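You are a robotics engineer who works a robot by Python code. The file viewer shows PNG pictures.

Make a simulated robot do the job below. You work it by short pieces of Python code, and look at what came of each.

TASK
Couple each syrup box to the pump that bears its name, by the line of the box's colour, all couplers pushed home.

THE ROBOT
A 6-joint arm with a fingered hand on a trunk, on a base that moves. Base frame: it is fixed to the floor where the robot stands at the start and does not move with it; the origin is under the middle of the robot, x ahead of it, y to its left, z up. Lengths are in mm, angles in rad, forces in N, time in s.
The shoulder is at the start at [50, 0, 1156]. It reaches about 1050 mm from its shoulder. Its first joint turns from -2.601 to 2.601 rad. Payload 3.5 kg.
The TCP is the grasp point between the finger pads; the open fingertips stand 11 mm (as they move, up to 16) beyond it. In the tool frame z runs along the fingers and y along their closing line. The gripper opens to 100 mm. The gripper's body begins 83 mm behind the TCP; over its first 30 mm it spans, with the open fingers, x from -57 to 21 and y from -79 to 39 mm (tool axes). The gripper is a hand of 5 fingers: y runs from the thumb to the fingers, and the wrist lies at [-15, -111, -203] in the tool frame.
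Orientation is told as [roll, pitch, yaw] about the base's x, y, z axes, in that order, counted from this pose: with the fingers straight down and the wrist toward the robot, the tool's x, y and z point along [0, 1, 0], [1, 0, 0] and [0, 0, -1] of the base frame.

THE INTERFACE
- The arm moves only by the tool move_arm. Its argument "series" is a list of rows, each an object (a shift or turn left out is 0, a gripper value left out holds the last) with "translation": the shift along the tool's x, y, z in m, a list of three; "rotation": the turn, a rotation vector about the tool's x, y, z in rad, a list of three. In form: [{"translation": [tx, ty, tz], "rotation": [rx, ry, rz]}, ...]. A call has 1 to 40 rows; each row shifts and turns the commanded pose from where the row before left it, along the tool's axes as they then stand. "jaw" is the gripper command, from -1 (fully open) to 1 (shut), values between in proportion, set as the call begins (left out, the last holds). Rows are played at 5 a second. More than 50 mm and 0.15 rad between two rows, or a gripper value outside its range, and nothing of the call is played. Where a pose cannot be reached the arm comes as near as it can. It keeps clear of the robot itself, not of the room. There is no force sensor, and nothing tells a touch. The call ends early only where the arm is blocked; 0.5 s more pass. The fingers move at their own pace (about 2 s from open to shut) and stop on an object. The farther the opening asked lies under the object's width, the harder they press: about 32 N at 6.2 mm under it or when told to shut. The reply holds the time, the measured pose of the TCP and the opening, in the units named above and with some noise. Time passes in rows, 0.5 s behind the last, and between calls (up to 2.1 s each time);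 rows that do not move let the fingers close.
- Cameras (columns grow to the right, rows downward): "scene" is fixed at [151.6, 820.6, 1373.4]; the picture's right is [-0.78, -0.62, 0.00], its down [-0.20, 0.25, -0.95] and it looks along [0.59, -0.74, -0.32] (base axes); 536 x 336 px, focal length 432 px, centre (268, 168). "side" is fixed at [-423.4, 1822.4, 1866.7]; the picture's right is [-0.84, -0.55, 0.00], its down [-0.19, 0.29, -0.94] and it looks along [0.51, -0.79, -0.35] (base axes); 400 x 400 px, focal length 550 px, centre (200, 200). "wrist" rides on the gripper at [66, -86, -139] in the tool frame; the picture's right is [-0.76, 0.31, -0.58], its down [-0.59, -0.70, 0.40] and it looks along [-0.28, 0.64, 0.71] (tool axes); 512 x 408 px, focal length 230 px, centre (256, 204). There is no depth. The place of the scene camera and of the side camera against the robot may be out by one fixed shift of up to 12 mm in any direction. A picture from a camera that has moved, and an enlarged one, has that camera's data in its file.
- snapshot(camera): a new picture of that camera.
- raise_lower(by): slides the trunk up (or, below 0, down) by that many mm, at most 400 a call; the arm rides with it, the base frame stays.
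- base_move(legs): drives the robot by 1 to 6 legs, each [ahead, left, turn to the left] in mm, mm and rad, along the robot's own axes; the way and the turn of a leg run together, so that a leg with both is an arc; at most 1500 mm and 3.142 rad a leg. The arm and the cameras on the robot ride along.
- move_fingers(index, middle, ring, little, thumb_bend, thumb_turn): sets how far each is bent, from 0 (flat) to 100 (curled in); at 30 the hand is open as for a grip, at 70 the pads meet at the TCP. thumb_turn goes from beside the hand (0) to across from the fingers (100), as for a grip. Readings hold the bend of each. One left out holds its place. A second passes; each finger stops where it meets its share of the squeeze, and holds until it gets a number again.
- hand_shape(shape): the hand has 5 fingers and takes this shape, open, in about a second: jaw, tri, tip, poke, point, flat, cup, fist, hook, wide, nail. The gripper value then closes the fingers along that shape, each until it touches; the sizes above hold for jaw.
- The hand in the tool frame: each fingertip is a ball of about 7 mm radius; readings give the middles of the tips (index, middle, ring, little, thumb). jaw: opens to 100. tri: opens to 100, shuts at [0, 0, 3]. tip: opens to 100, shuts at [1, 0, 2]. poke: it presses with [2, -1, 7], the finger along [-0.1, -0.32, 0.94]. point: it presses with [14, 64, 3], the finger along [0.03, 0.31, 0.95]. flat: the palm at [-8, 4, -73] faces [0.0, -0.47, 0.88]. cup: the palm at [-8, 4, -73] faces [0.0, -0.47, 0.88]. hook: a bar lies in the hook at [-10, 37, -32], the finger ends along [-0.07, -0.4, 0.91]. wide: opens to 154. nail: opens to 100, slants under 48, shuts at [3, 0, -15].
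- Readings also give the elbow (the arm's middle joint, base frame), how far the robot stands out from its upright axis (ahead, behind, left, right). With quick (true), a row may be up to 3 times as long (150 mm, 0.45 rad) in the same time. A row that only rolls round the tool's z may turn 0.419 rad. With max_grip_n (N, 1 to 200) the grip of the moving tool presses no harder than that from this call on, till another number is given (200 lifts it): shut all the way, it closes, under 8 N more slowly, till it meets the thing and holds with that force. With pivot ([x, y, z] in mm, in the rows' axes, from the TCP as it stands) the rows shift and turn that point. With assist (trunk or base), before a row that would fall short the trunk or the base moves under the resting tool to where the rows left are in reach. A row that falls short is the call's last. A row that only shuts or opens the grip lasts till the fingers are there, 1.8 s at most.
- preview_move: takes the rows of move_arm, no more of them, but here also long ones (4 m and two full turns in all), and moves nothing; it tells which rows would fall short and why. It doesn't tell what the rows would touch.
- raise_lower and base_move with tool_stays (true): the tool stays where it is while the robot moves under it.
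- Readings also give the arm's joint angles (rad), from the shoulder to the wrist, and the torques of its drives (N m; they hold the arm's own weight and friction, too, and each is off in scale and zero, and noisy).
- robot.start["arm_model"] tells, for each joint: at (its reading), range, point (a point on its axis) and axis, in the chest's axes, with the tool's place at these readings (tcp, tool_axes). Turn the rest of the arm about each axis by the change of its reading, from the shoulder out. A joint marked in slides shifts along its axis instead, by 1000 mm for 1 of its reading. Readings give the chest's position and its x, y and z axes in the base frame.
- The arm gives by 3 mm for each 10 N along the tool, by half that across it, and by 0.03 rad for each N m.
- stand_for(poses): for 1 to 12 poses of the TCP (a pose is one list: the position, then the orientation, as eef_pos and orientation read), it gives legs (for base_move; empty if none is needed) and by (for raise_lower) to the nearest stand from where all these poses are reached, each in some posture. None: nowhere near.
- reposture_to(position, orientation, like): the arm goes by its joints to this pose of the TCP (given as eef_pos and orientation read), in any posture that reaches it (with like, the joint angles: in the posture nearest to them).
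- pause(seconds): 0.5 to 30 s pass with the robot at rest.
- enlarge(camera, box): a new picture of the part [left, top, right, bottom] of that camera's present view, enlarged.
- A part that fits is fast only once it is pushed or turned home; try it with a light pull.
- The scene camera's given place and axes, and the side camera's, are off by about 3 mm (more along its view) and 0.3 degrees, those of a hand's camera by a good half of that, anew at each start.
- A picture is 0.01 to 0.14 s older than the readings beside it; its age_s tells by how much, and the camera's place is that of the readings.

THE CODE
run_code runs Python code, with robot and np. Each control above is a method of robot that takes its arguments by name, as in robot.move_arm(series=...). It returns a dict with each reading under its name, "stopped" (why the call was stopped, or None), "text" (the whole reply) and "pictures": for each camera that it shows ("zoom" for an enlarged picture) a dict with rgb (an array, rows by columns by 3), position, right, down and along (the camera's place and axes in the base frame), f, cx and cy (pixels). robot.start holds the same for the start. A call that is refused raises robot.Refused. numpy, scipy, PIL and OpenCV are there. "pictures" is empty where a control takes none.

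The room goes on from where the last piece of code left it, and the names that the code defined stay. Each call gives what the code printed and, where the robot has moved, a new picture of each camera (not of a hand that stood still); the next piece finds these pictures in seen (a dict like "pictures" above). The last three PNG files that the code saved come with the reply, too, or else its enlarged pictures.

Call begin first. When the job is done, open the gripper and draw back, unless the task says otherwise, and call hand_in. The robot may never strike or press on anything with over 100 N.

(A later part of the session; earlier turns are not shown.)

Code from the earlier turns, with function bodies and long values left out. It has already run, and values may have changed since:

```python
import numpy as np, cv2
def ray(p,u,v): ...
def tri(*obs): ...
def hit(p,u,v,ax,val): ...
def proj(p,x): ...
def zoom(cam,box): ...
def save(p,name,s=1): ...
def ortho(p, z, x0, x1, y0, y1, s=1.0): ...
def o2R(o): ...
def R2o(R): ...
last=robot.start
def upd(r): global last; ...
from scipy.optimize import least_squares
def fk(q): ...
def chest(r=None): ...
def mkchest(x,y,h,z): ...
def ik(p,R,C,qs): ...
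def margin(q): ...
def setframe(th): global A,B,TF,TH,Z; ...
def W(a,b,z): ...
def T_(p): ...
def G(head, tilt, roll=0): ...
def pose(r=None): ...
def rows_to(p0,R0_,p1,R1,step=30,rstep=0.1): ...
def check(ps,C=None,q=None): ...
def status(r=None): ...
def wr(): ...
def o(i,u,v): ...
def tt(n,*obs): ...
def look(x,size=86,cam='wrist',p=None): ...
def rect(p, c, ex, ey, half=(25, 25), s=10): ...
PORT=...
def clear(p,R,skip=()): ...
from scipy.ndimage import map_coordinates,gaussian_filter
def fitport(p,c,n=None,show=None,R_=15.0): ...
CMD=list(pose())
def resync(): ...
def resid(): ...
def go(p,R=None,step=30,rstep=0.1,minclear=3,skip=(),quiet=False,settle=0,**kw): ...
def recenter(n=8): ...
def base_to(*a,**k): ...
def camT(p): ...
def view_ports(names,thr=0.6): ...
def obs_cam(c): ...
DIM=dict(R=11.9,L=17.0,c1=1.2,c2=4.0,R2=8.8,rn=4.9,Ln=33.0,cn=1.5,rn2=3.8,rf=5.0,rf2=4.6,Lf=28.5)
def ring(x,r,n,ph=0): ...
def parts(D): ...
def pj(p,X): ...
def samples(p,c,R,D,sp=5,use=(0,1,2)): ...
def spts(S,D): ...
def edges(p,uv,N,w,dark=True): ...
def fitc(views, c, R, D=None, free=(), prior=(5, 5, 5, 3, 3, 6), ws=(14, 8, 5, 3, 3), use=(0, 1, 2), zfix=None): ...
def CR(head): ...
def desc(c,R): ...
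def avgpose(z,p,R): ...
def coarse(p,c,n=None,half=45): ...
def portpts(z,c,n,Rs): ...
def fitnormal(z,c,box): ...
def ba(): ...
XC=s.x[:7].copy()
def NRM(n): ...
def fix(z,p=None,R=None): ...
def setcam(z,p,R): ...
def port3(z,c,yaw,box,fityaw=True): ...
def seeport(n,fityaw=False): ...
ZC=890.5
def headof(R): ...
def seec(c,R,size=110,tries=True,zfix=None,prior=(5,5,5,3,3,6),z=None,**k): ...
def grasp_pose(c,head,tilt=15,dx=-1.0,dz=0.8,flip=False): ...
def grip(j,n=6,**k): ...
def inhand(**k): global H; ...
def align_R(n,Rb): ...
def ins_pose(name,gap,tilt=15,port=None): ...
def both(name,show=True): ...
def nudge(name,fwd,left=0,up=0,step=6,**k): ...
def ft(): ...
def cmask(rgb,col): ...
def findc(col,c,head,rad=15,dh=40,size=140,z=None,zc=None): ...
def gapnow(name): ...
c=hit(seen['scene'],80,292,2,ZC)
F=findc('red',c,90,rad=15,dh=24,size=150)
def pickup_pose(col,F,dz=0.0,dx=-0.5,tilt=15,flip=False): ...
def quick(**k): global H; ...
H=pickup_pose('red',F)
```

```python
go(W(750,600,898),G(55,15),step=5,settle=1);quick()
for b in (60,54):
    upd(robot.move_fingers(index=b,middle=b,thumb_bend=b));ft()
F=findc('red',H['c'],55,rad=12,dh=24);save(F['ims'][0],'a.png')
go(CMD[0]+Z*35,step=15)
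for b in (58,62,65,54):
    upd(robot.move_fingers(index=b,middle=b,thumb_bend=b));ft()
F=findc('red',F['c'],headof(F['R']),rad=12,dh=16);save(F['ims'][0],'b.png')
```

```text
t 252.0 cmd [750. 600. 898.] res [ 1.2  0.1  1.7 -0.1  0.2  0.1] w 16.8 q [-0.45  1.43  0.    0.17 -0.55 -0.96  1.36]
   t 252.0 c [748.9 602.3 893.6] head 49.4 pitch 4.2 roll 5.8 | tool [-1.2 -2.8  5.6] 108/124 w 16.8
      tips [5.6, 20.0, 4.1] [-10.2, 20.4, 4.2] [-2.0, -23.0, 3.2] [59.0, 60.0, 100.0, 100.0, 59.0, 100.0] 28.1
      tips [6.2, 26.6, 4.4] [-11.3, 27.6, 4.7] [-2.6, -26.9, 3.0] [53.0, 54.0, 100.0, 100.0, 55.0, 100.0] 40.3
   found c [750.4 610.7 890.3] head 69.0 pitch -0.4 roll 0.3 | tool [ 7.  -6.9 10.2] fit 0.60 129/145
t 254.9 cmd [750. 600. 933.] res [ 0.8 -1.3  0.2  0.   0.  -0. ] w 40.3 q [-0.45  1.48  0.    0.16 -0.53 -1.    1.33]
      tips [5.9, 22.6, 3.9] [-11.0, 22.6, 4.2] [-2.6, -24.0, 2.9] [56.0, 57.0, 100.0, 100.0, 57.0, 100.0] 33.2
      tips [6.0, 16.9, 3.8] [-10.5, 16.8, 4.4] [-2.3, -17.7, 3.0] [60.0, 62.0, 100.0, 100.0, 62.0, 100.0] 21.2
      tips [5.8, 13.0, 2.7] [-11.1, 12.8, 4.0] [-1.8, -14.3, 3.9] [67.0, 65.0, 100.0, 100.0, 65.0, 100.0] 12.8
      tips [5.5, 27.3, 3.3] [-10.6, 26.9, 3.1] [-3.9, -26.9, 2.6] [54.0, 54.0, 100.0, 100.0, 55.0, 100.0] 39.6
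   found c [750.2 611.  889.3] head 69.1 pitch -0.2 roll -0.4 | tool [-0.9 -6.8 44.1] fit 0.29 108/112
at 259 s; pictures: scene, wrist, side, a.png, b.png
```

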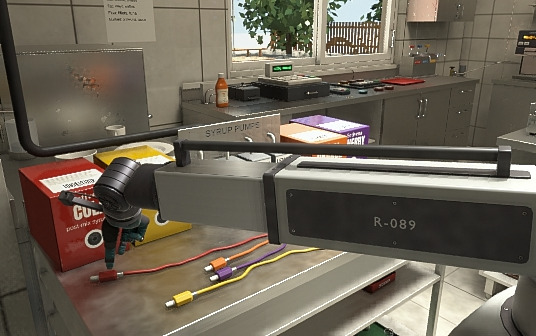

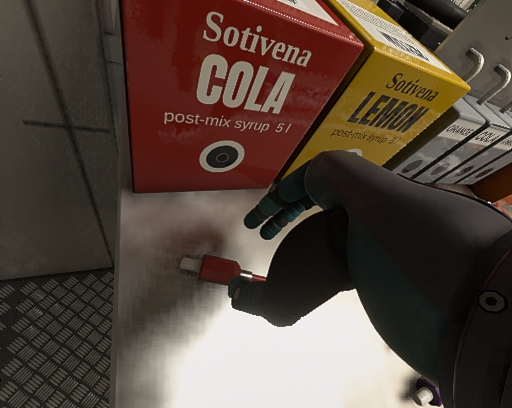

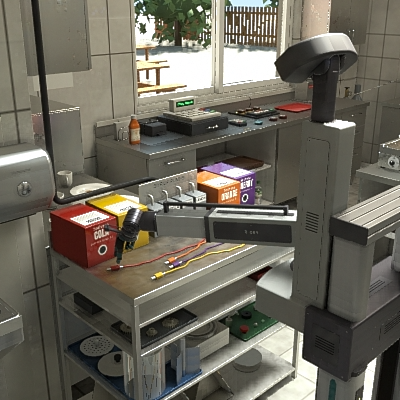

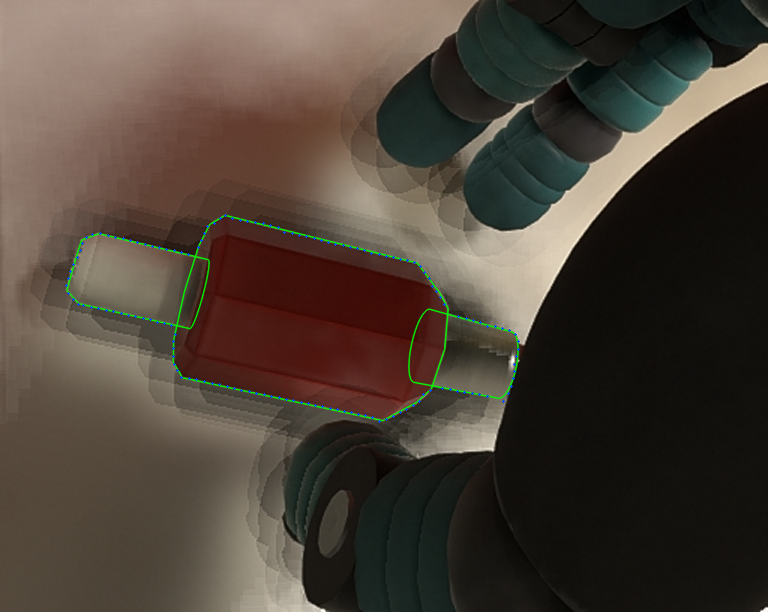

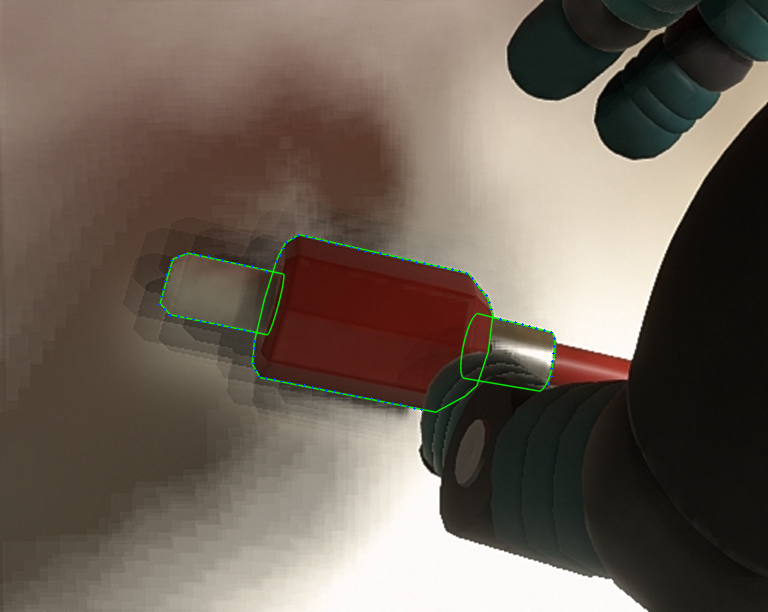

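```python
GP=np.array([-2.4,-0.4,3.4])
def grasp_pose(c,head,tilt=15,dx=-0.5,dz=0.0,flip=False):
    R=G(head+(180 if flip else 0),tilt);ax=CR(head)[:,0]
    return c+ax*dx+Z*dz-R@GP,R
def fing(b,t=None):
    upd(robot.move_fingers(index=b,middle=b,thumb_bend=b if t is None else t));ft()
H=pickup_pose('red',F,dz=0.3)
fing(68);quick();i0=H['ims'][0]
go(CMD[0]+Z*10,step=6,settle=1);quick();ft()
go(W(765,600,915),G(20,15),step=12,settle=1);quick();ft()
for i in range(3):
    upd(robot.pause(seconds=1.5));quick()
save(np.hstack([i0,H['ims'][0]]),'a.png');save(look(H['c'],70,'scene'),'b.png',1.5)
```

```text
t 260.4 cmd [750.9 611.7 897.2] res [-0.1 -0.7 -0.2  0.   0.3 -0. ] w 39.9 q [-0.42  1.42  0.    0.16 -0.39 -0.83  1.05]
   cpl c [749.7 611.4 889.7] head 69.0 pitch -0.3 roll 0.6 | tool [-1.7  0.2  7.1] fit 0.48 139/154
   correction [ 0.9  0.8 -3.1]
t 261.1 cmd [751.9 612.6 894.1] res [-0.5 -0.6  0.7  0.1  0.3 -0.1] w 39.9 q [-0.43  1.42  0.    0.16 -0.39 -0.83  1.06]
   cpl c [750.  610.9 889.4] head 69.0 pitch -0.3 roll 0.6 | tool [-2.2 -0.4  4.9] fit 0.46 140/150
      tips [6.0, 16.7, 3.9] [-10.9, 20.5, 5.5] [-1.2, -12.0, 2.4] [60.0, 58.0, 100.0, 100.0, 66.0, 100.0] 15.4
   cpl c [750.8 612.7 897.1] head 71.2 pitch 0.6 roll -0.7 | tool [ 0.2 -1.3 -0.2] fit 0.88 61/110
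t 263.3 cmd [751.9 612.6 904.1] res [ 0.2 -0.4  0.2  0.1  0.3 -0. ] w 15.4 q [-0.42  1.44  0.    0.16 -0.38 -0.84  1.04]
   cpl c [750.9 612.3 899.4] head 73.4 pitch 4.1 roll 0.6 | tool [-0.6 -0.9  4.8] fit 0.27 95/123
      tips [6.8, 14.4, 4.4] [-11.6, 17.1, 6.9] [-0.8, -14.7, 5.0] [64.0, 60.0, 100.0, 100.0, 68.0, 100.0] 15.4
t 265.8 cmd [765. 600. 915.] res [ 0.4 -0.3 -0.8 -0.  -0.   0.2] w 15.2 q [-0.52  1.46  0.    0.24 -0.69 -1.38  1.93]
   t 265.8 c [764.9 599.9 907.1] head 23.1 pitch 7.6 roll -1.5 | tool [-1.   0.3  7.1] 111/116 w 15.2
      tips [6.8, 14.4, 4.4] [-12.2, 17.6, 8.7] [-0.8, -14.7, 5.0] [64.0, 59.0, 100.0, 100.0, 70.0, 100.0] 15.2
   cpl c [766.  598.  908.1] head 21.9 pitch 7.0 roll 4.8 | tool [-0.4  2.5  6.2] fit 0.23 110/126
   t 270.9 c [766.  598.3 908.6] head 21.9 pitch 7.1 roll 6.5 | tool [-0.3  2.3  5.8] 115/125 w 14.7
   t 272.4 c [766.  598.3 908.6] head 22.0 pitch 7.3 roll 6.6 | tool [-0.2  2.2  5.8] 112/123 w 14.7
at 272 s; pictures: scene, wrist, side, a.png, b.png
```

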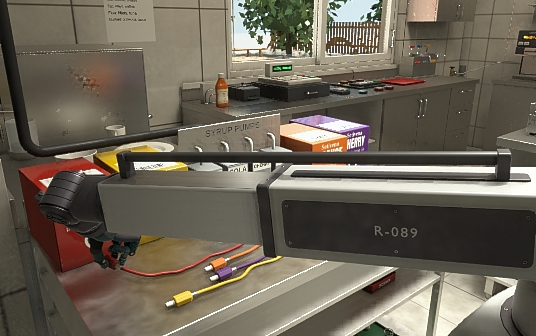

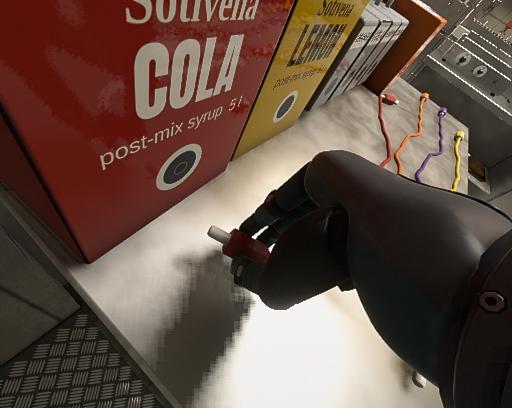

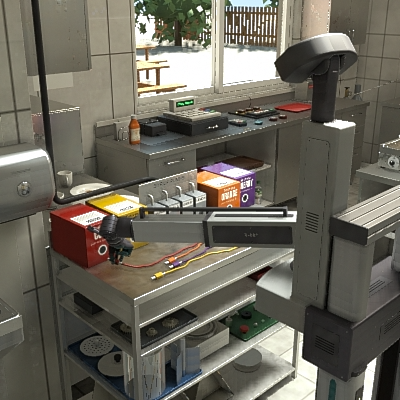

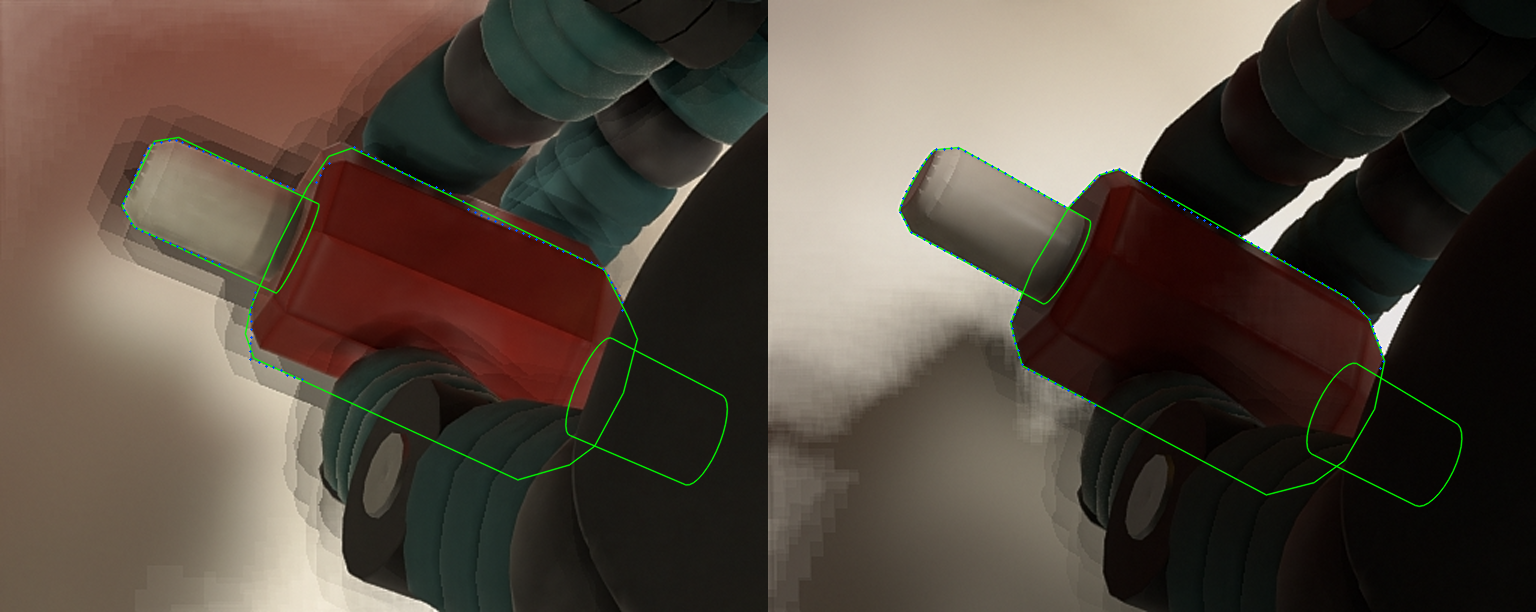

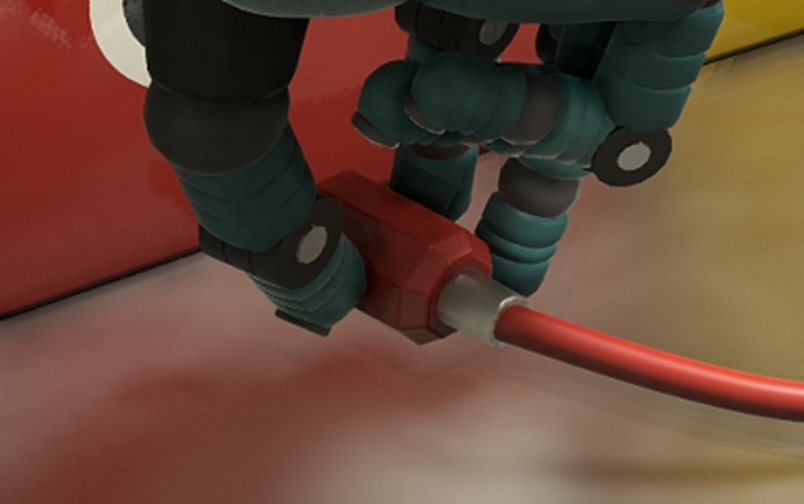

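```python
go(W(750,612,898),G(65,15),step=10,settle=1);quick()
fing(60);fing(54)
go(CMD[0]+Z*25,step=15)
upd(robot.hand_shape(shape='tri')) if False else None
grip(0.22,6);print(last['shape'])
F=findc('red',W(750,612,ZC),70,rad=15,dh=24);save(F['ims'][0],'a.png')
```

```text
t 274.3 cmd [750. 612. 898.] res [ 1.4 -1.4  1.5 -0.1 -0.   0. ] w 14.7 q [-0.44  1.43  0.    0.16 -0.45 -0.86  1.16]
   t 274.3 c [752.5 611.6 893.7] head 65.5 pitch 7.0 roll 6.8 | tool [0.2 2.  5.5] 109/125 w 14.7
      tips [6.5, 20.9, 3.5] [-10.8, 20.4, 3.4] [0.8, -21.8, 3.2] [58.0, 60.0, 100.0, 100.0, 59.0, 100.0] 27.6
      tips [6.0, 26.1, 3.9] [-10.4, 27.1, 3.9] [-1.7, -28.0, 3.2] [53.0, 54.0, 100.0, 100.0, 55.0, 100.0] 40.4
t 277.3 cmd [750. 612. 923.] res [ 0.3 -0.3  1.9  0.2  0.1 -0.2] w 40.4 q [-0.44  1.46  0.    0.16 -0.43 -0.9   1.14]
   grip 36.9 [[9.2, 26.1, 4.0], [-8.6, 27.7, 3.7]] [-0.1, -28.2, 3.8] [54.0, 54.0, 93.0, 96.0, 54.0, 100.0] res [ 0.4 -0.4  1.7  0.2  0.1 -0.2]
tri
   found c [747.4 613.3 890.7] head 69.3 pitch 0.1 roll -0.1 | tool [-8.5 -2.9 32.2] fit 0.25 89/93
at 279 s; pictures: scene, wrist, side, a.png
```

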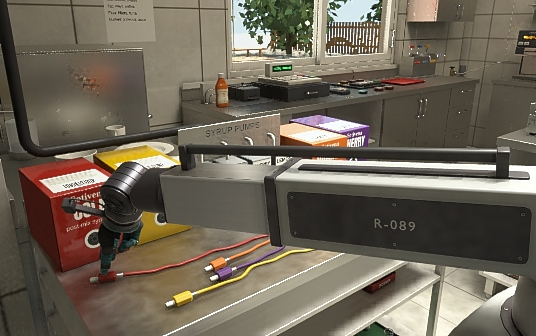

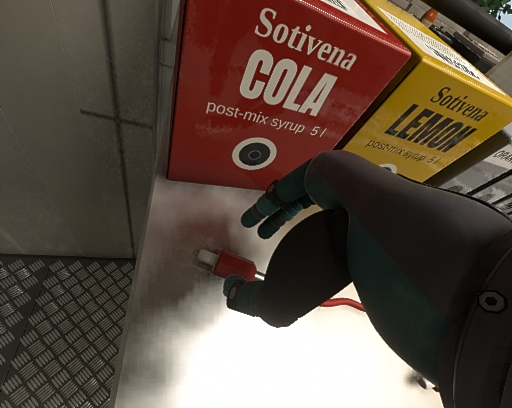

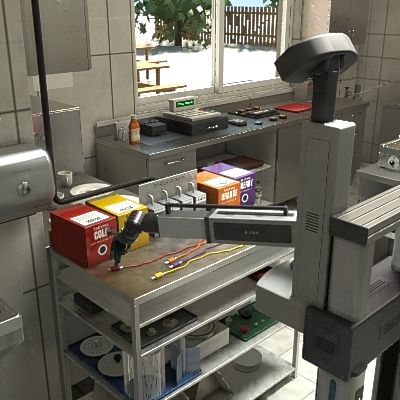

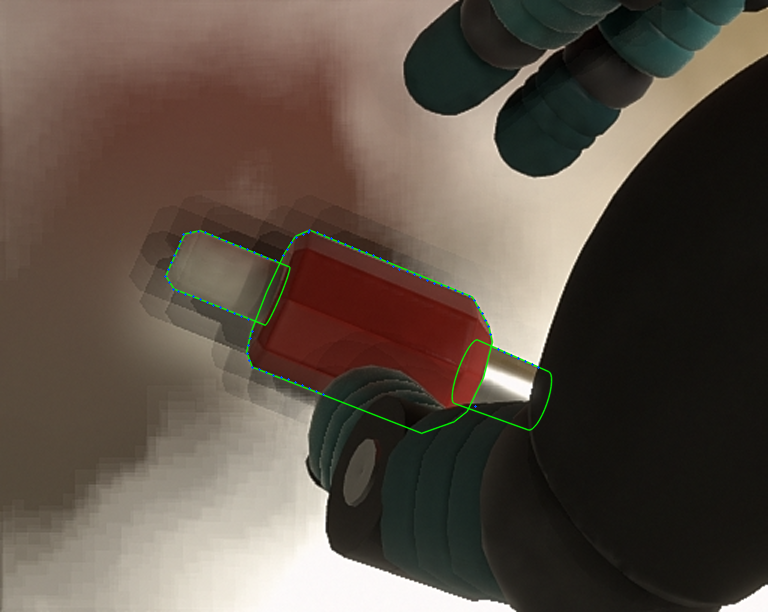

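```python
GP=np.array([0.0,-0.4,3.5])
H=pickup_pose('red',F,dz=0.5)
grip(1.0,6,max_grip_n=18);quick()
upd(robot.move_fingers(little=100));ft();quick();i0=H['ims'][0]
go(CMD[0]+Z*10,step=6,settle=1);quick();ft()
go(W(765,600,925),G(10,15),step=12,settle=1);quick();ft()
for i in range(4):
    upd(robot.pause(seconds=1.5));quick()
save(np.hstack([i0,H['ims'][0]]),'a.png');save(look(H['c'],70,'scene'),'b.png',1.5)
```

```text
t 280.4 cmd [747.3 611.8 896.9] res [ 0.2 -0.7  0.   0.1 -0.  -0.1] w 36.9 q [-0.43  1.42  0.    0.16 -0.39 -0.83  1.06]
   cpl c [747.6 614.2 889.7] head 69.1 pitch -0.3 roll 0.5 | tool [0.1 0.3 7.9] fit 0.47 143/154
   correction [ 0.9  0.5 -3.7]
t 281.1 cmd [748.2 612.3 893.1] res [ 0.2 -0.2  1.9 -0.1 -0.1 -0.1] w 37.2 q [-0.43  1.42  0.    0.16 -0.4  -0.82  1.06]
   cpl c [747.5 612.9 889.2] head 69.1 pitch -0.3 roll 0.5 | tool [-0.2 -0.4  5.3] fit 0.46 141/151
   grip 11.6 [[8.4, 10.5, 3.8], [-7.7, 11.0, 3.8]] [0.5, -18.3, 2.9] [67.0, 67.0, 98.0, 100.0, 61.0, 100.0] res [ 0.2 -0.2  1.9 -0.1 -0.1 -0.1]
   cpl c [744.5 614.1 889.6] head 67.7 pitch -1.3 roll 3.1 | tool [-0.1 -3.6  4.8] fit 0.30 107/130
      tips [8.4, 10.5, 3.8] [-8.8, 12.7, 4.2] [0.3, -17.7, 2.5] [66.0, 66.0, 99.0, 100.0, 61.0, 100.0] 16.2
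   t 284.4 c [743.4 614.9 890.6] head 69.4 pitch -1.4 roll 4.7 | tool [-0.4 -3.4  4.4] 109/129 w 16.2
t 285.3 cmd [748.2 612.3 903.1] res [-1.5  0.5 -1.3 -0.1 -0.  -0. ] w 16.4 q [-0.43  1.43  0.    0.16 -0.39 -0.83  1.05]
   t 285.3 c [743.7 614.  898.3] head 71.4 pitch -0.9 roll 5.7 | tool [-0.7 -3.   4.3] 113/128 w 16.4
      tips [9.1, 11.8, 2.9] [-8.7, 11.6, 5.6] [-2.0, -17.4, 2.0] [66.0, 65.0, 99.0, 100.0, 65.0, 100.0] 16.4
t 288.1 cmd [765. 600. 925.] res [-0.4 -0.7 -0.2  0.   0.1  0.1] w 15.8 q [-0.53  1.48  0.    0.26 -0.69 -1.52  2.06]
   t 288.1 c [762.7 601.7 920.1] head 16.4 pitch -2.7 roll 5.9 | tool [-1.8 -2.3  4.5] 114/121 w 15.8
      tips [9.1, 11.8, 2.9] [-9.3, 14.0, 4.9] [-3.4, -17.2, 1.3] [66.0, 64.0, 99.0, 100.0, 65.0, 100.0] 15.8
   t 289.6 c [762.8 601.7 919.9] head 16.4 pitch -2.8 roll 6.0 | tool [-1.8 -2.2  4.5] 114/118 w 15.8
   t 291.1 c [762.8 601.8 919.9] head 16.5 pitch -2.8 roll 6.1 | tool [-1.8 -2.2  4.6] 116/120 w 15.8
   t 292.6 c [762.8 601.7 919.9] head 16.4 pitch -2.8 roll 6.0 | tool [-1.8 -2.2  4.6] 115/121 w 15.8
   t 294.1 c [762.8 601.8 919.9] head 16.4 pitch -2.8 roll 6.1 | tool [-1.8 -2.2  4.5] 116/121 w 15.8
at 294 s; pictures: scene, wrist, side, a.png, b.png
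```

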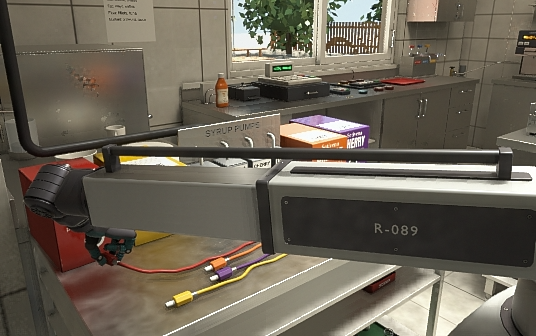

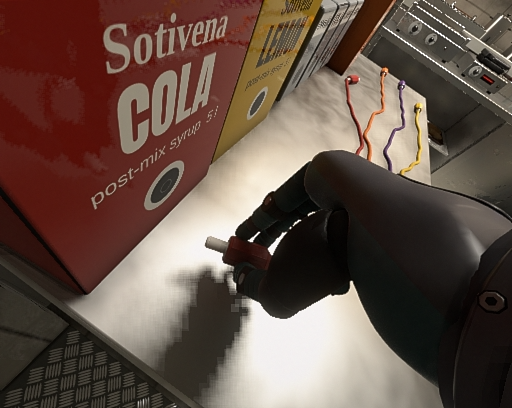

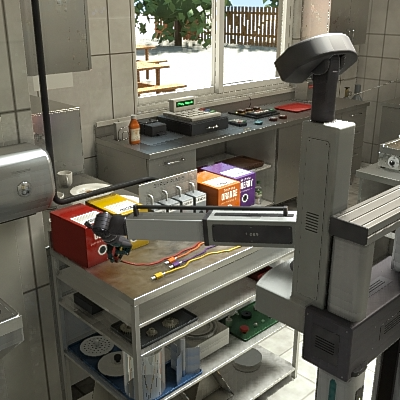

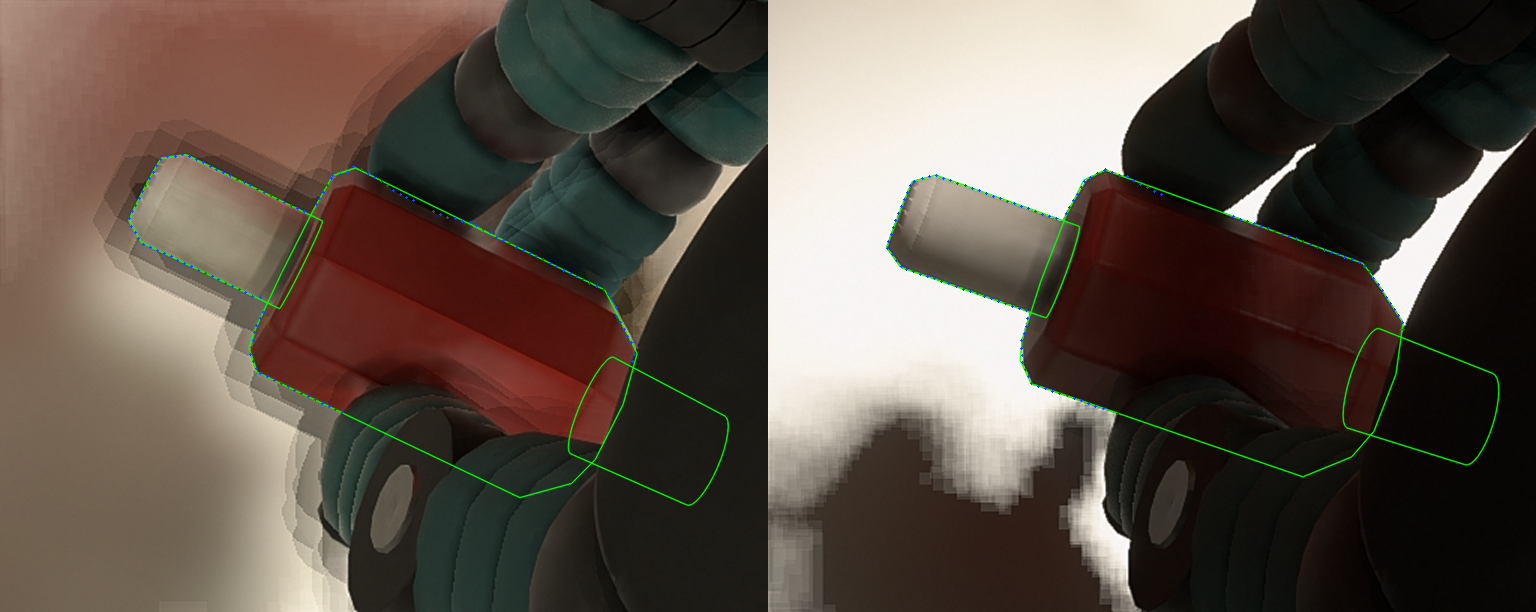

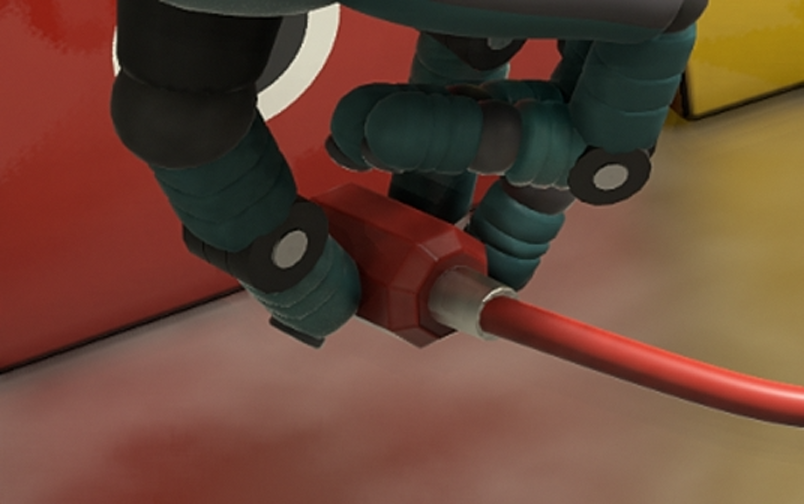

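```python
p,R=ins_pose('colaB',35);go(p,R,step=10,settle=2);quick()
p,R=ins_pose('colaB',30);go(p,R,step=10,settle=2)
c,d,g_=both('colaB');ft()
nudge('colaB',d[0]-14,d[1],d[2]);c,d,g_=both('colaB')
```

```text
t 295.5 cmd [772.8 597.5 940.5] res [-0.1 -0.2  0.7  0.3  0.1 -0.2] w 15.5 q [-0.53  1.5   0.    0.28 -0.68 -1.65  2.26]
   t 295.5 c [772.4 599.5 935.2] head 4.0 pitch -0.6 roll 6.6 | tool [-1.9 -2.   4.8] 111/121 w 15.5
t 296.4 cmd [777.7 598.  940.7] res [ 1.3 -0.  -1.   0.2 -0.  -0.1] w 15.2 q [-0.52  1.5   0.    0.29 -0.68 -1.66  2.28]
   cpl c [777.8 599.7 934.5] head 3.3 pitch -0.5 roll 7.7 | tool [-2.  -1.9  5. ] fit 0.28 113/122
   port [839.8 604.1 935.1] good 1.00 | port-tip: gap 29.4 left 1.10 up 0.88
      tips [9.1, 11.8, 2.9] [-8.2, 15.7, 5.0] [-3.8, -15.6, 2.1] [66.0, 63.0, 99.0, 100.0, 65.0, 100.0] 15.2
t 299.2 cmd [793.  599.8 941.6] res [ 1.8  0.  -1.6  0.2 -0.  -0.1] w 14.4 q [-0.52  1.5   0.    0.3  -0.69 -1.65  2.28]
   cpl c [793.7 601.4 933.8] head 4.3 pitch -1.9 roll 11.0 | tool [-2.3 -1.3  5.8] fit 0.26 117/122
   port [839.1 609.9 945.3] good 0.27 | port-tip: gap 13.1 left 5.37 up 12.60
at 299 s; pictures: scene, wrist, side, a.png
```

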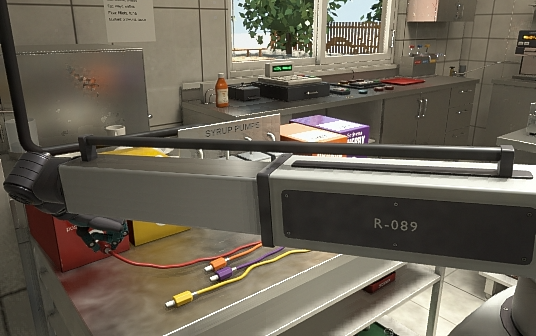

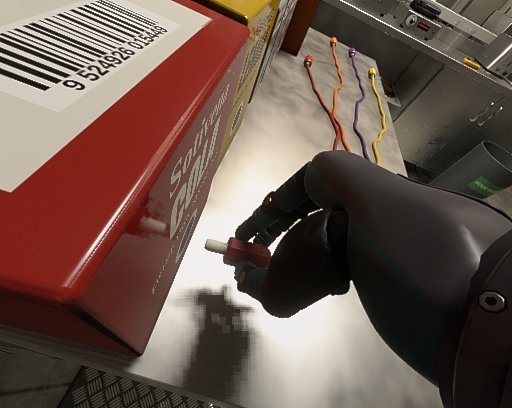

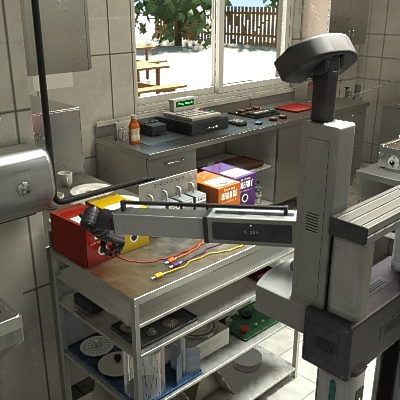

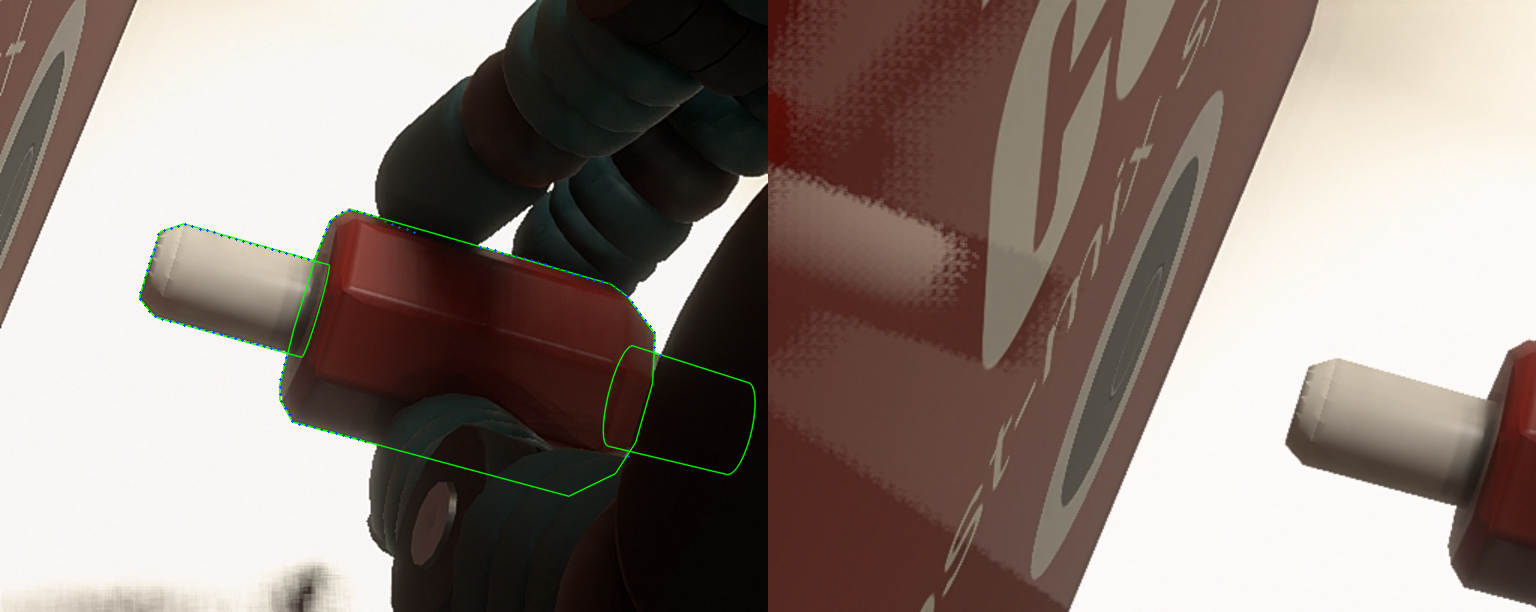

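```python
def port4(z,c,name,ws=(14,7,3,2),prior=3.0):
    n=NRM(name);ex=np.cross(n,Z);box=name[-1]=='B';c0=np.array(c,float);x=np.zeros(3)
    g=gaussian_filter(z['rgb'].min(2).astype(float),0.8);ang=np.linspace(0,2*np.pi,120,endpoint=False)
    E=np.outer(np.cos(ang),ex)+np.outer(np.sin(ang),Z);rings=[(15,1),(21,-1)] if box else [(15,1)]
    def geo(cc):
        U=[];N=[]
        for r,sg in rings:
            u=pj(z,cc+E*r);t=np.roll(u,-1,0)-np.roll(u,1,0);nn=np.c_[t[:,1],-t[:,0]];nn/=np.linalg.norm(nn,axis=1)[:,None]
            nn*=np.sign(((u-u.mean(0))*nn).sum(1))[:,None];U.append(u);N.append(nn*sg)
        return np.vstack(U),np.vstack(N)
    # coarse shift in the picture
    U,N=geo(c0);gy,gx=np.gradient(gaussian_filter(g,1.0));sh=np.mgrid[-24:25:1.5,-24:25:1.5].reshape(2,-1).T
    Q=np.clip((U[None]+sh[:,None]).astype(int),0,[g.shape[1]-1,g.shape[0]-1]);scv=np.clip(gx[Q[...,1],Q[...,0]]*N[:,0]+gy[Q[...,1],Q[...,0]]*N[:,1],-3,5).sum(1)
    s0=sh[scv.argmax()];dist=(c0-z['position'])@z['along'];x=(z['right']*s0[0]+z['down']*s0[1])*dist/z['f']
    for w in ws[1:]:
        U,N=geo(c0+x);ts=np.arange(-w,w+.01,.25)
        pr=map_coordinates(g,[U[:,1:2]-.5+N[:,1:2]*ts,U[:,0:1]-.5+N[:,0:1]*ts],order=1,mode='nearest');dg=np.gradient(pr,axis=1);k=dg.argmax(1);st=dg.max(1);ok=st>0.35*np.median(st)
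        tg=U+N*ts[k][:,None]
        f=lambda x:np.r_[((geo(c0+x)[0]-tg)*N).sum(1)[ok],x/prior]
        s=least_squares(f,x,loss='cauchy',f_scale=0.5);x=s.x
    o=z['position'];return o+(c0+x-o)*(1+XC[6]/200),(np.abs(s.fun[:-3])<1).sum()/len(U)
def both(name,show=True):
    global H
    p,R=pose();c=p+R@H['ct'];Rc=R@H['Rt'];ref=setcam(seen['wrist'],p,R)
    zc=look(c+Rc[:,0]*6,100,p=ref);zp=look(PORT[name],86,p=ref);zc=fix(zc);zp=setcam(zp,zc['tp'],zc['tR'])
    F=fitc([zc],c,Rc,prior=(3,3,3,3,5,5),ws=(12,5,3))
    if F['n']<0.85*F['N'] or F['n']<70: F=seec(c,Rc,z=zc,prior=(3,3,3,3,5,5))
    F['z']=zc;F['ct']=zc['tR'].T@(F['c']-zc['tp']);F['Rt']=zc['tR'].T@F['R'];H=F
    c,g_=port4(zp,PORT[name],name)
    n=NRM(name);lat=np.cross(Z,n);tip=H['c']+H['R'][:,0]*DIM['Ln'];d=c-tip;d2=PORT[name]-tip
    print('   t',last['clock'],desc(F['c'],F['R']),'| tool',F['ct'].round(1),'%d/%d'%(F['n'],F['N']),'w',last['grip_width'])
    print('   port',T_(c).round(1),'good %.2f'%g_,'| gap %.1f left %.2f up %.2f'%(d@n,d@lat,d[2]),'| by readings %.1f %.1f %.1f'%(d2@n,d2@lat,d2[2]))
    if show: save(np.hstack([H['ims'][0],cv2.resize(zp['rgb'],None,fx=1.5,fy=1.5)]),'a.png')
    if g_<0.6 or np.linalg.norm(c-PORT[name])>4: d=d2
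    return c,np.array([d@n,d@lat,d[2]]),g_
c,d,g_=both('colaB');ft()
if abs(d[1])<3.5 and abs(d[2])<4:
    nudge('colaB',d[0]-4,d[1],d[2],step=4);c,d,g_=both('colaB')
```

```text
t 299.2 c [793.7 601.4 933.8] head 4.3 pitch -2.0 roll 11.4 | tool [-2.3 -1.2  5.9] 116/121 w 14.4
   port [841.1 603.7 934.9] good 0.99 | gap 14.8 left -0.81 up 2.31 | by readings 13.9 -1.4 3.0
      tips [8.7, 11.2, 3.6] [-8.2, 15.7, 5.0] [-3.8, -15.6, 2.1] [67.0, 62.0, 99.0, 100.0, 65.0, 100.0] 14.4
t 300.4 cmd [803.8 599.5 943.9] res [ 1.5  0.1 -0.4  0.2 -0.  -0.1] w 14.1 q [-0.51  1.51  0.    0.31 -0.69 -1.65  2.27]
   t 300.4 c [803.5 600.3 937. ] head 4.5 pitch -2.1 roll 11.9 | tool [-2.4 -1.1  6. ] 115/120 w 14.1
   port [840.3 603.6 935.8] good 0.98 | gap 4.3 left 0.50 up 0.03 | by readings 4.1 0.0 -0.2
at 301 s; pictures: scene, wrist, side, a.png
```

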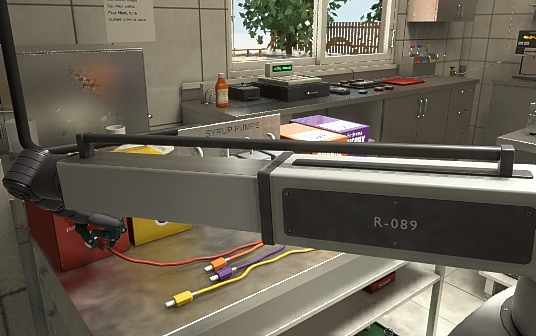

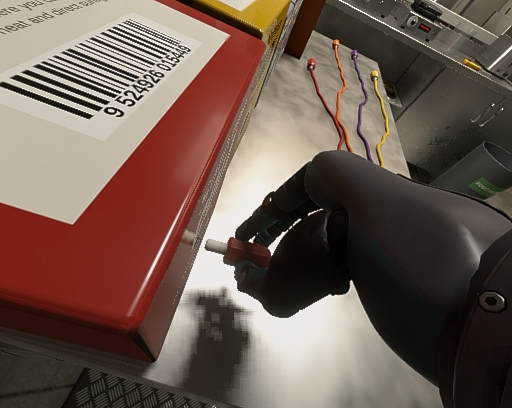

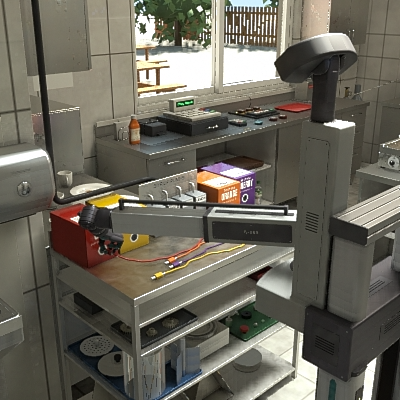

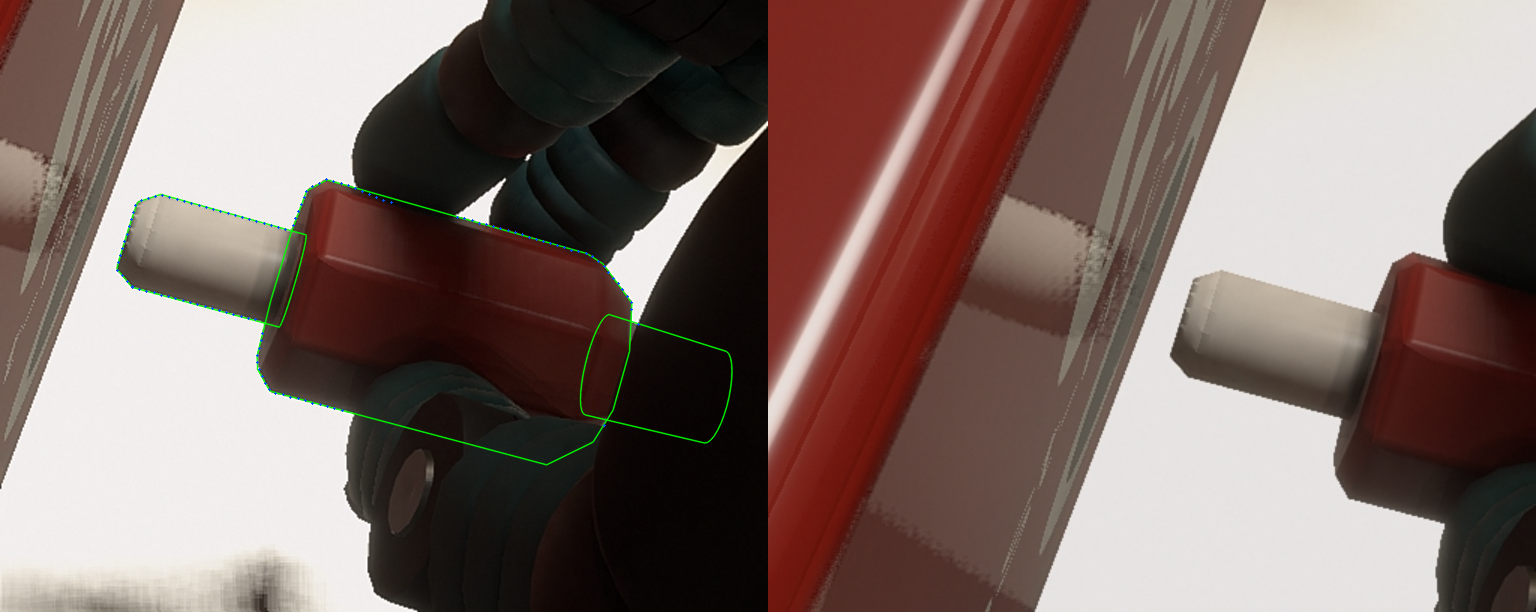

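```python
def inlook(name,use=(1,)):
    global H
    p,R=pose();c=p+R@H['ct'];Rc=R@H['Rt'];z=fix(look(c+Rc[:,0]*8,100,p=setcam(seen['wrist'],p,R)))
    try:
        F=fitc([z],c,Rc,prior=(3,1,1,3,2,3),ws=(20,10,5,3),use=use)
    except Exception as ex: print(ex);return cv2.resize(z['rgb'],None,fx=1.5,fy=1.5)
    F['z']=z;F['ct']=z['tR'].T@(F['c']-z['tp']);F['Rt']=z['tR'].T@F['R']
    n=NRM(name);dd=PORT[name]-F['c']
    print('   t',last['clock'],desc(F['c'],F['R']),'| tool',F['ct'].round(1),'%d/%d'%(F['n'],F['N']),'| shoulder gap %.1f left %.1f up %.1f'%(dd@n-17,dd@np.cross(Z,n),dd[2]),'tq',last['joint torques'])
    if F['n']>0.6*F['N'] and F['n']>25: H=F
    return F['ims'][0]
print(last['joint torques'])
nudge('colaB',6.5,0.5,0,step=2.5);i0=inlook('colaB')
nudge('colaB',4,0.3,-0.3,step=2.5);i1=inlook('colaB')
save(np.hstack([i0,i1]),'a.png');save(look(PORT['colaB'],70,'scene'),'b.png',1.5)
```

```text
[-0.45, 17.75, 0.95, -0.29, -0.33, -0.35, 0.07]
t 301.5 cmd [810.3 600.4 943.9] res [ 1.5  0.3 -0.3  0.2 -0.  -0.1] w 13.5 q [-0.51  1.51  0.    0.32 -0.69 -1.65  2.27]
   t 301.5 c [810.4 601.2 937.2] head 5.1 pitch -3.0 roll 12.5 | tool [-2.7 -1.   6.2] 63/68 | shoulder gap 12.9 left 0.5 up -1.6 tq [0.04, 18.79, 1.14, -0.89, -0.54, -0.27, 0.04]
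t 302.2 cmd [814.3 600.8 943.6] res [-0.1 -0.7 -0.5  0.2 -0.  -0.1] w 13.4 q [-0.51  1.51  0.    0.32 -0.69 -1.65  2.27]
   t 302.2 c [812.4 600.8 936.6] head 4.7 pitch -3.3 roll 12.7 | tool [-3.  -0.7  6.4] 62/71 | shoulder gap 10.8 left 0.9 up -1.0 tq [-0.21, 19.25, 0.91, 2.23, -0.46, 0.23, 0.09]
at 302 s; pictures: scene, wrist, side, a.png, b.png
```

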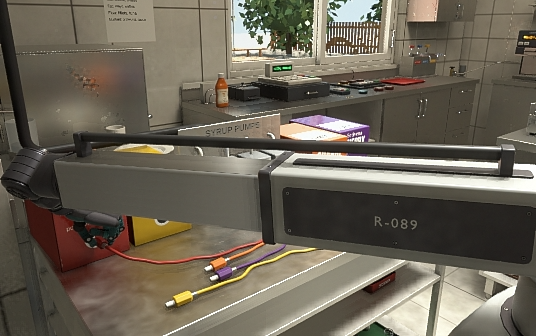

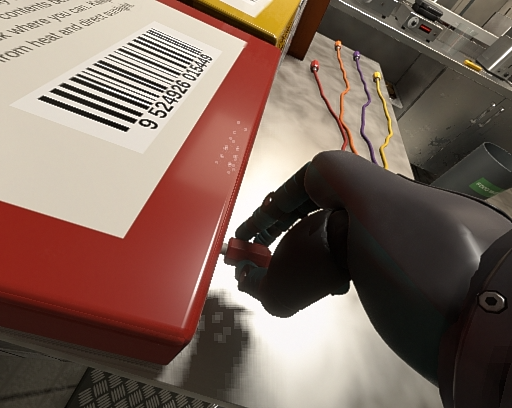

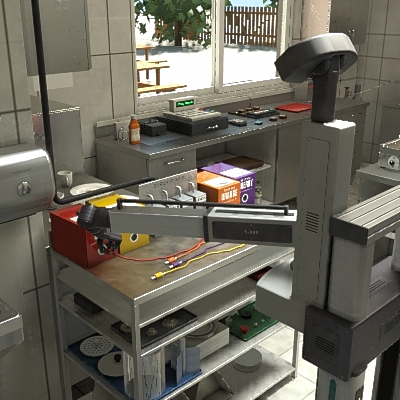

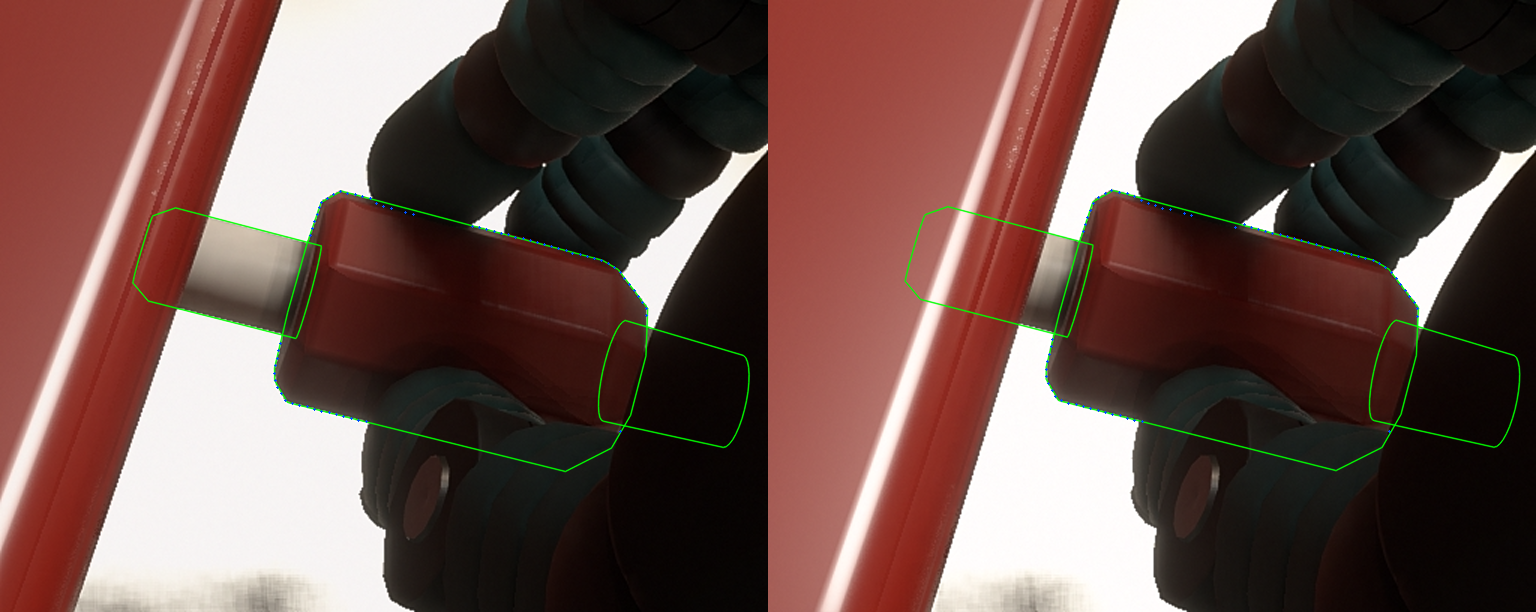

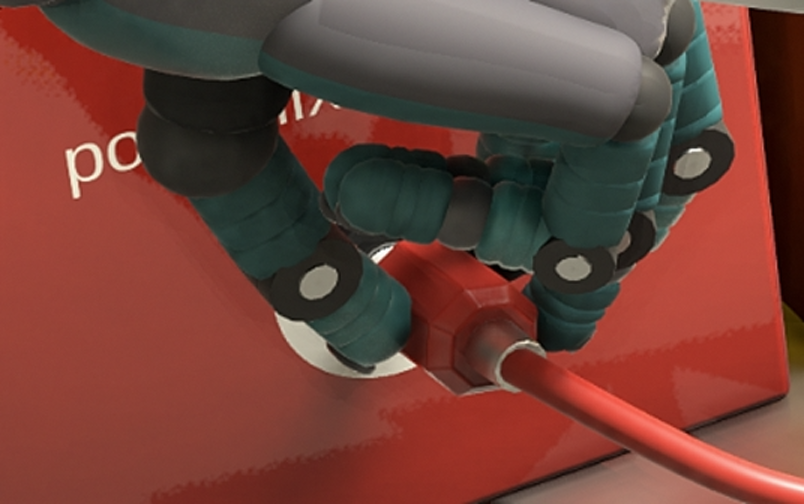

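```python
nudge('colaB',-35,step=6);quick()
tgt=[CMD[0].copy(),CMD[1].copy()]
base_to(70,340,tool_stays=True);print(resid(),T_(CMD[0]-tgt[0]))
quick()
p,R=ins_pose('colaB',25,tilt=17);go(p,R,step=10,settle=2)
c,d,g_=both('colaB');ft()
nudge('colaB',d[0]-12,d[1],d[2]);c,d,g_=both('colaB')
```

```text
t 304.0 cmd [779.3 599.1 943.6] res [ 0.6 -0.8 -1.4  0.2 -0.  -0.1] w 13.4 q [-0.53  1.5   0.    0.29 -0.68 -1.66  2.28]
   t 304.0 c [778.7 599.9 935.2] head 3.9 pitch -4.1 roll 13.1 | tool [-2.5 -0.9  6.3] 114/121 w 13.4
base [ 70.141 339.175   0.   ] -0.23 None
t 306.2 abz [779.6 599.5 943.7] w 13.4 q [-0.56  1.5   0.    0.22 -0.68 -1.68  2.32] stopped None
[0. 0. 0. 0. 0. 0.] [0.382 0.192 0.008]
   t 306.7 c [778.5 600.4 936.7] head 3.9 pitch -4.3 roll 13.2 | tool [-2.5 -0.9  6.4] 113/121 w 13.4
t 307.5 cmd [782.3 599.4 942.4] res [-1.9  1.3  1.  -0.2  0.2  0.2] w 13.4 q [-0.58  1.49  0.    0.22 -0.72 -1.65  2.38]
   t 307.5 c [780.2 601.4 936.5] head 3.1 pitch -0.3 roll 12.3 | tool [-2.5 -0.9  6.3] 113/123 w 13.4
   port [839.6 604.1 935.8] good 1.00 | gap 26.8 left -0.42 up -0.53 | by readings 27.3 -1.4 -0.7
      tips [8.7, 11.2, 3.6] [-9.4, 15.7, 4.2] [-3.0, -14.8, 1.7] [67.0, 62.0, 99.0, 100.0, 65.0, 100.0] 13.4
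t 308.4 cmd [797.1 599.7 941.9] res [-0.5  0.  -0.8 -0.2  0.2  0.2] w 13.4 q [-0.56  1.49  0.    0.23 -0.72 -1.64  2.38]
   t 308.4 c [795.7 600.6 934.5] head 3.1 pitch -0.4 roll 12.5 | tool [-2.5 -0.9  6.3] 114/125 w 13.4
   port [840.6 603.4 935.2] good 1.00 | gap 12.2 left 0.36 up 0.91 | by readings 11.8 0.1 1.3
at 308 s; pictures: scene, wrist, side, a.png
```

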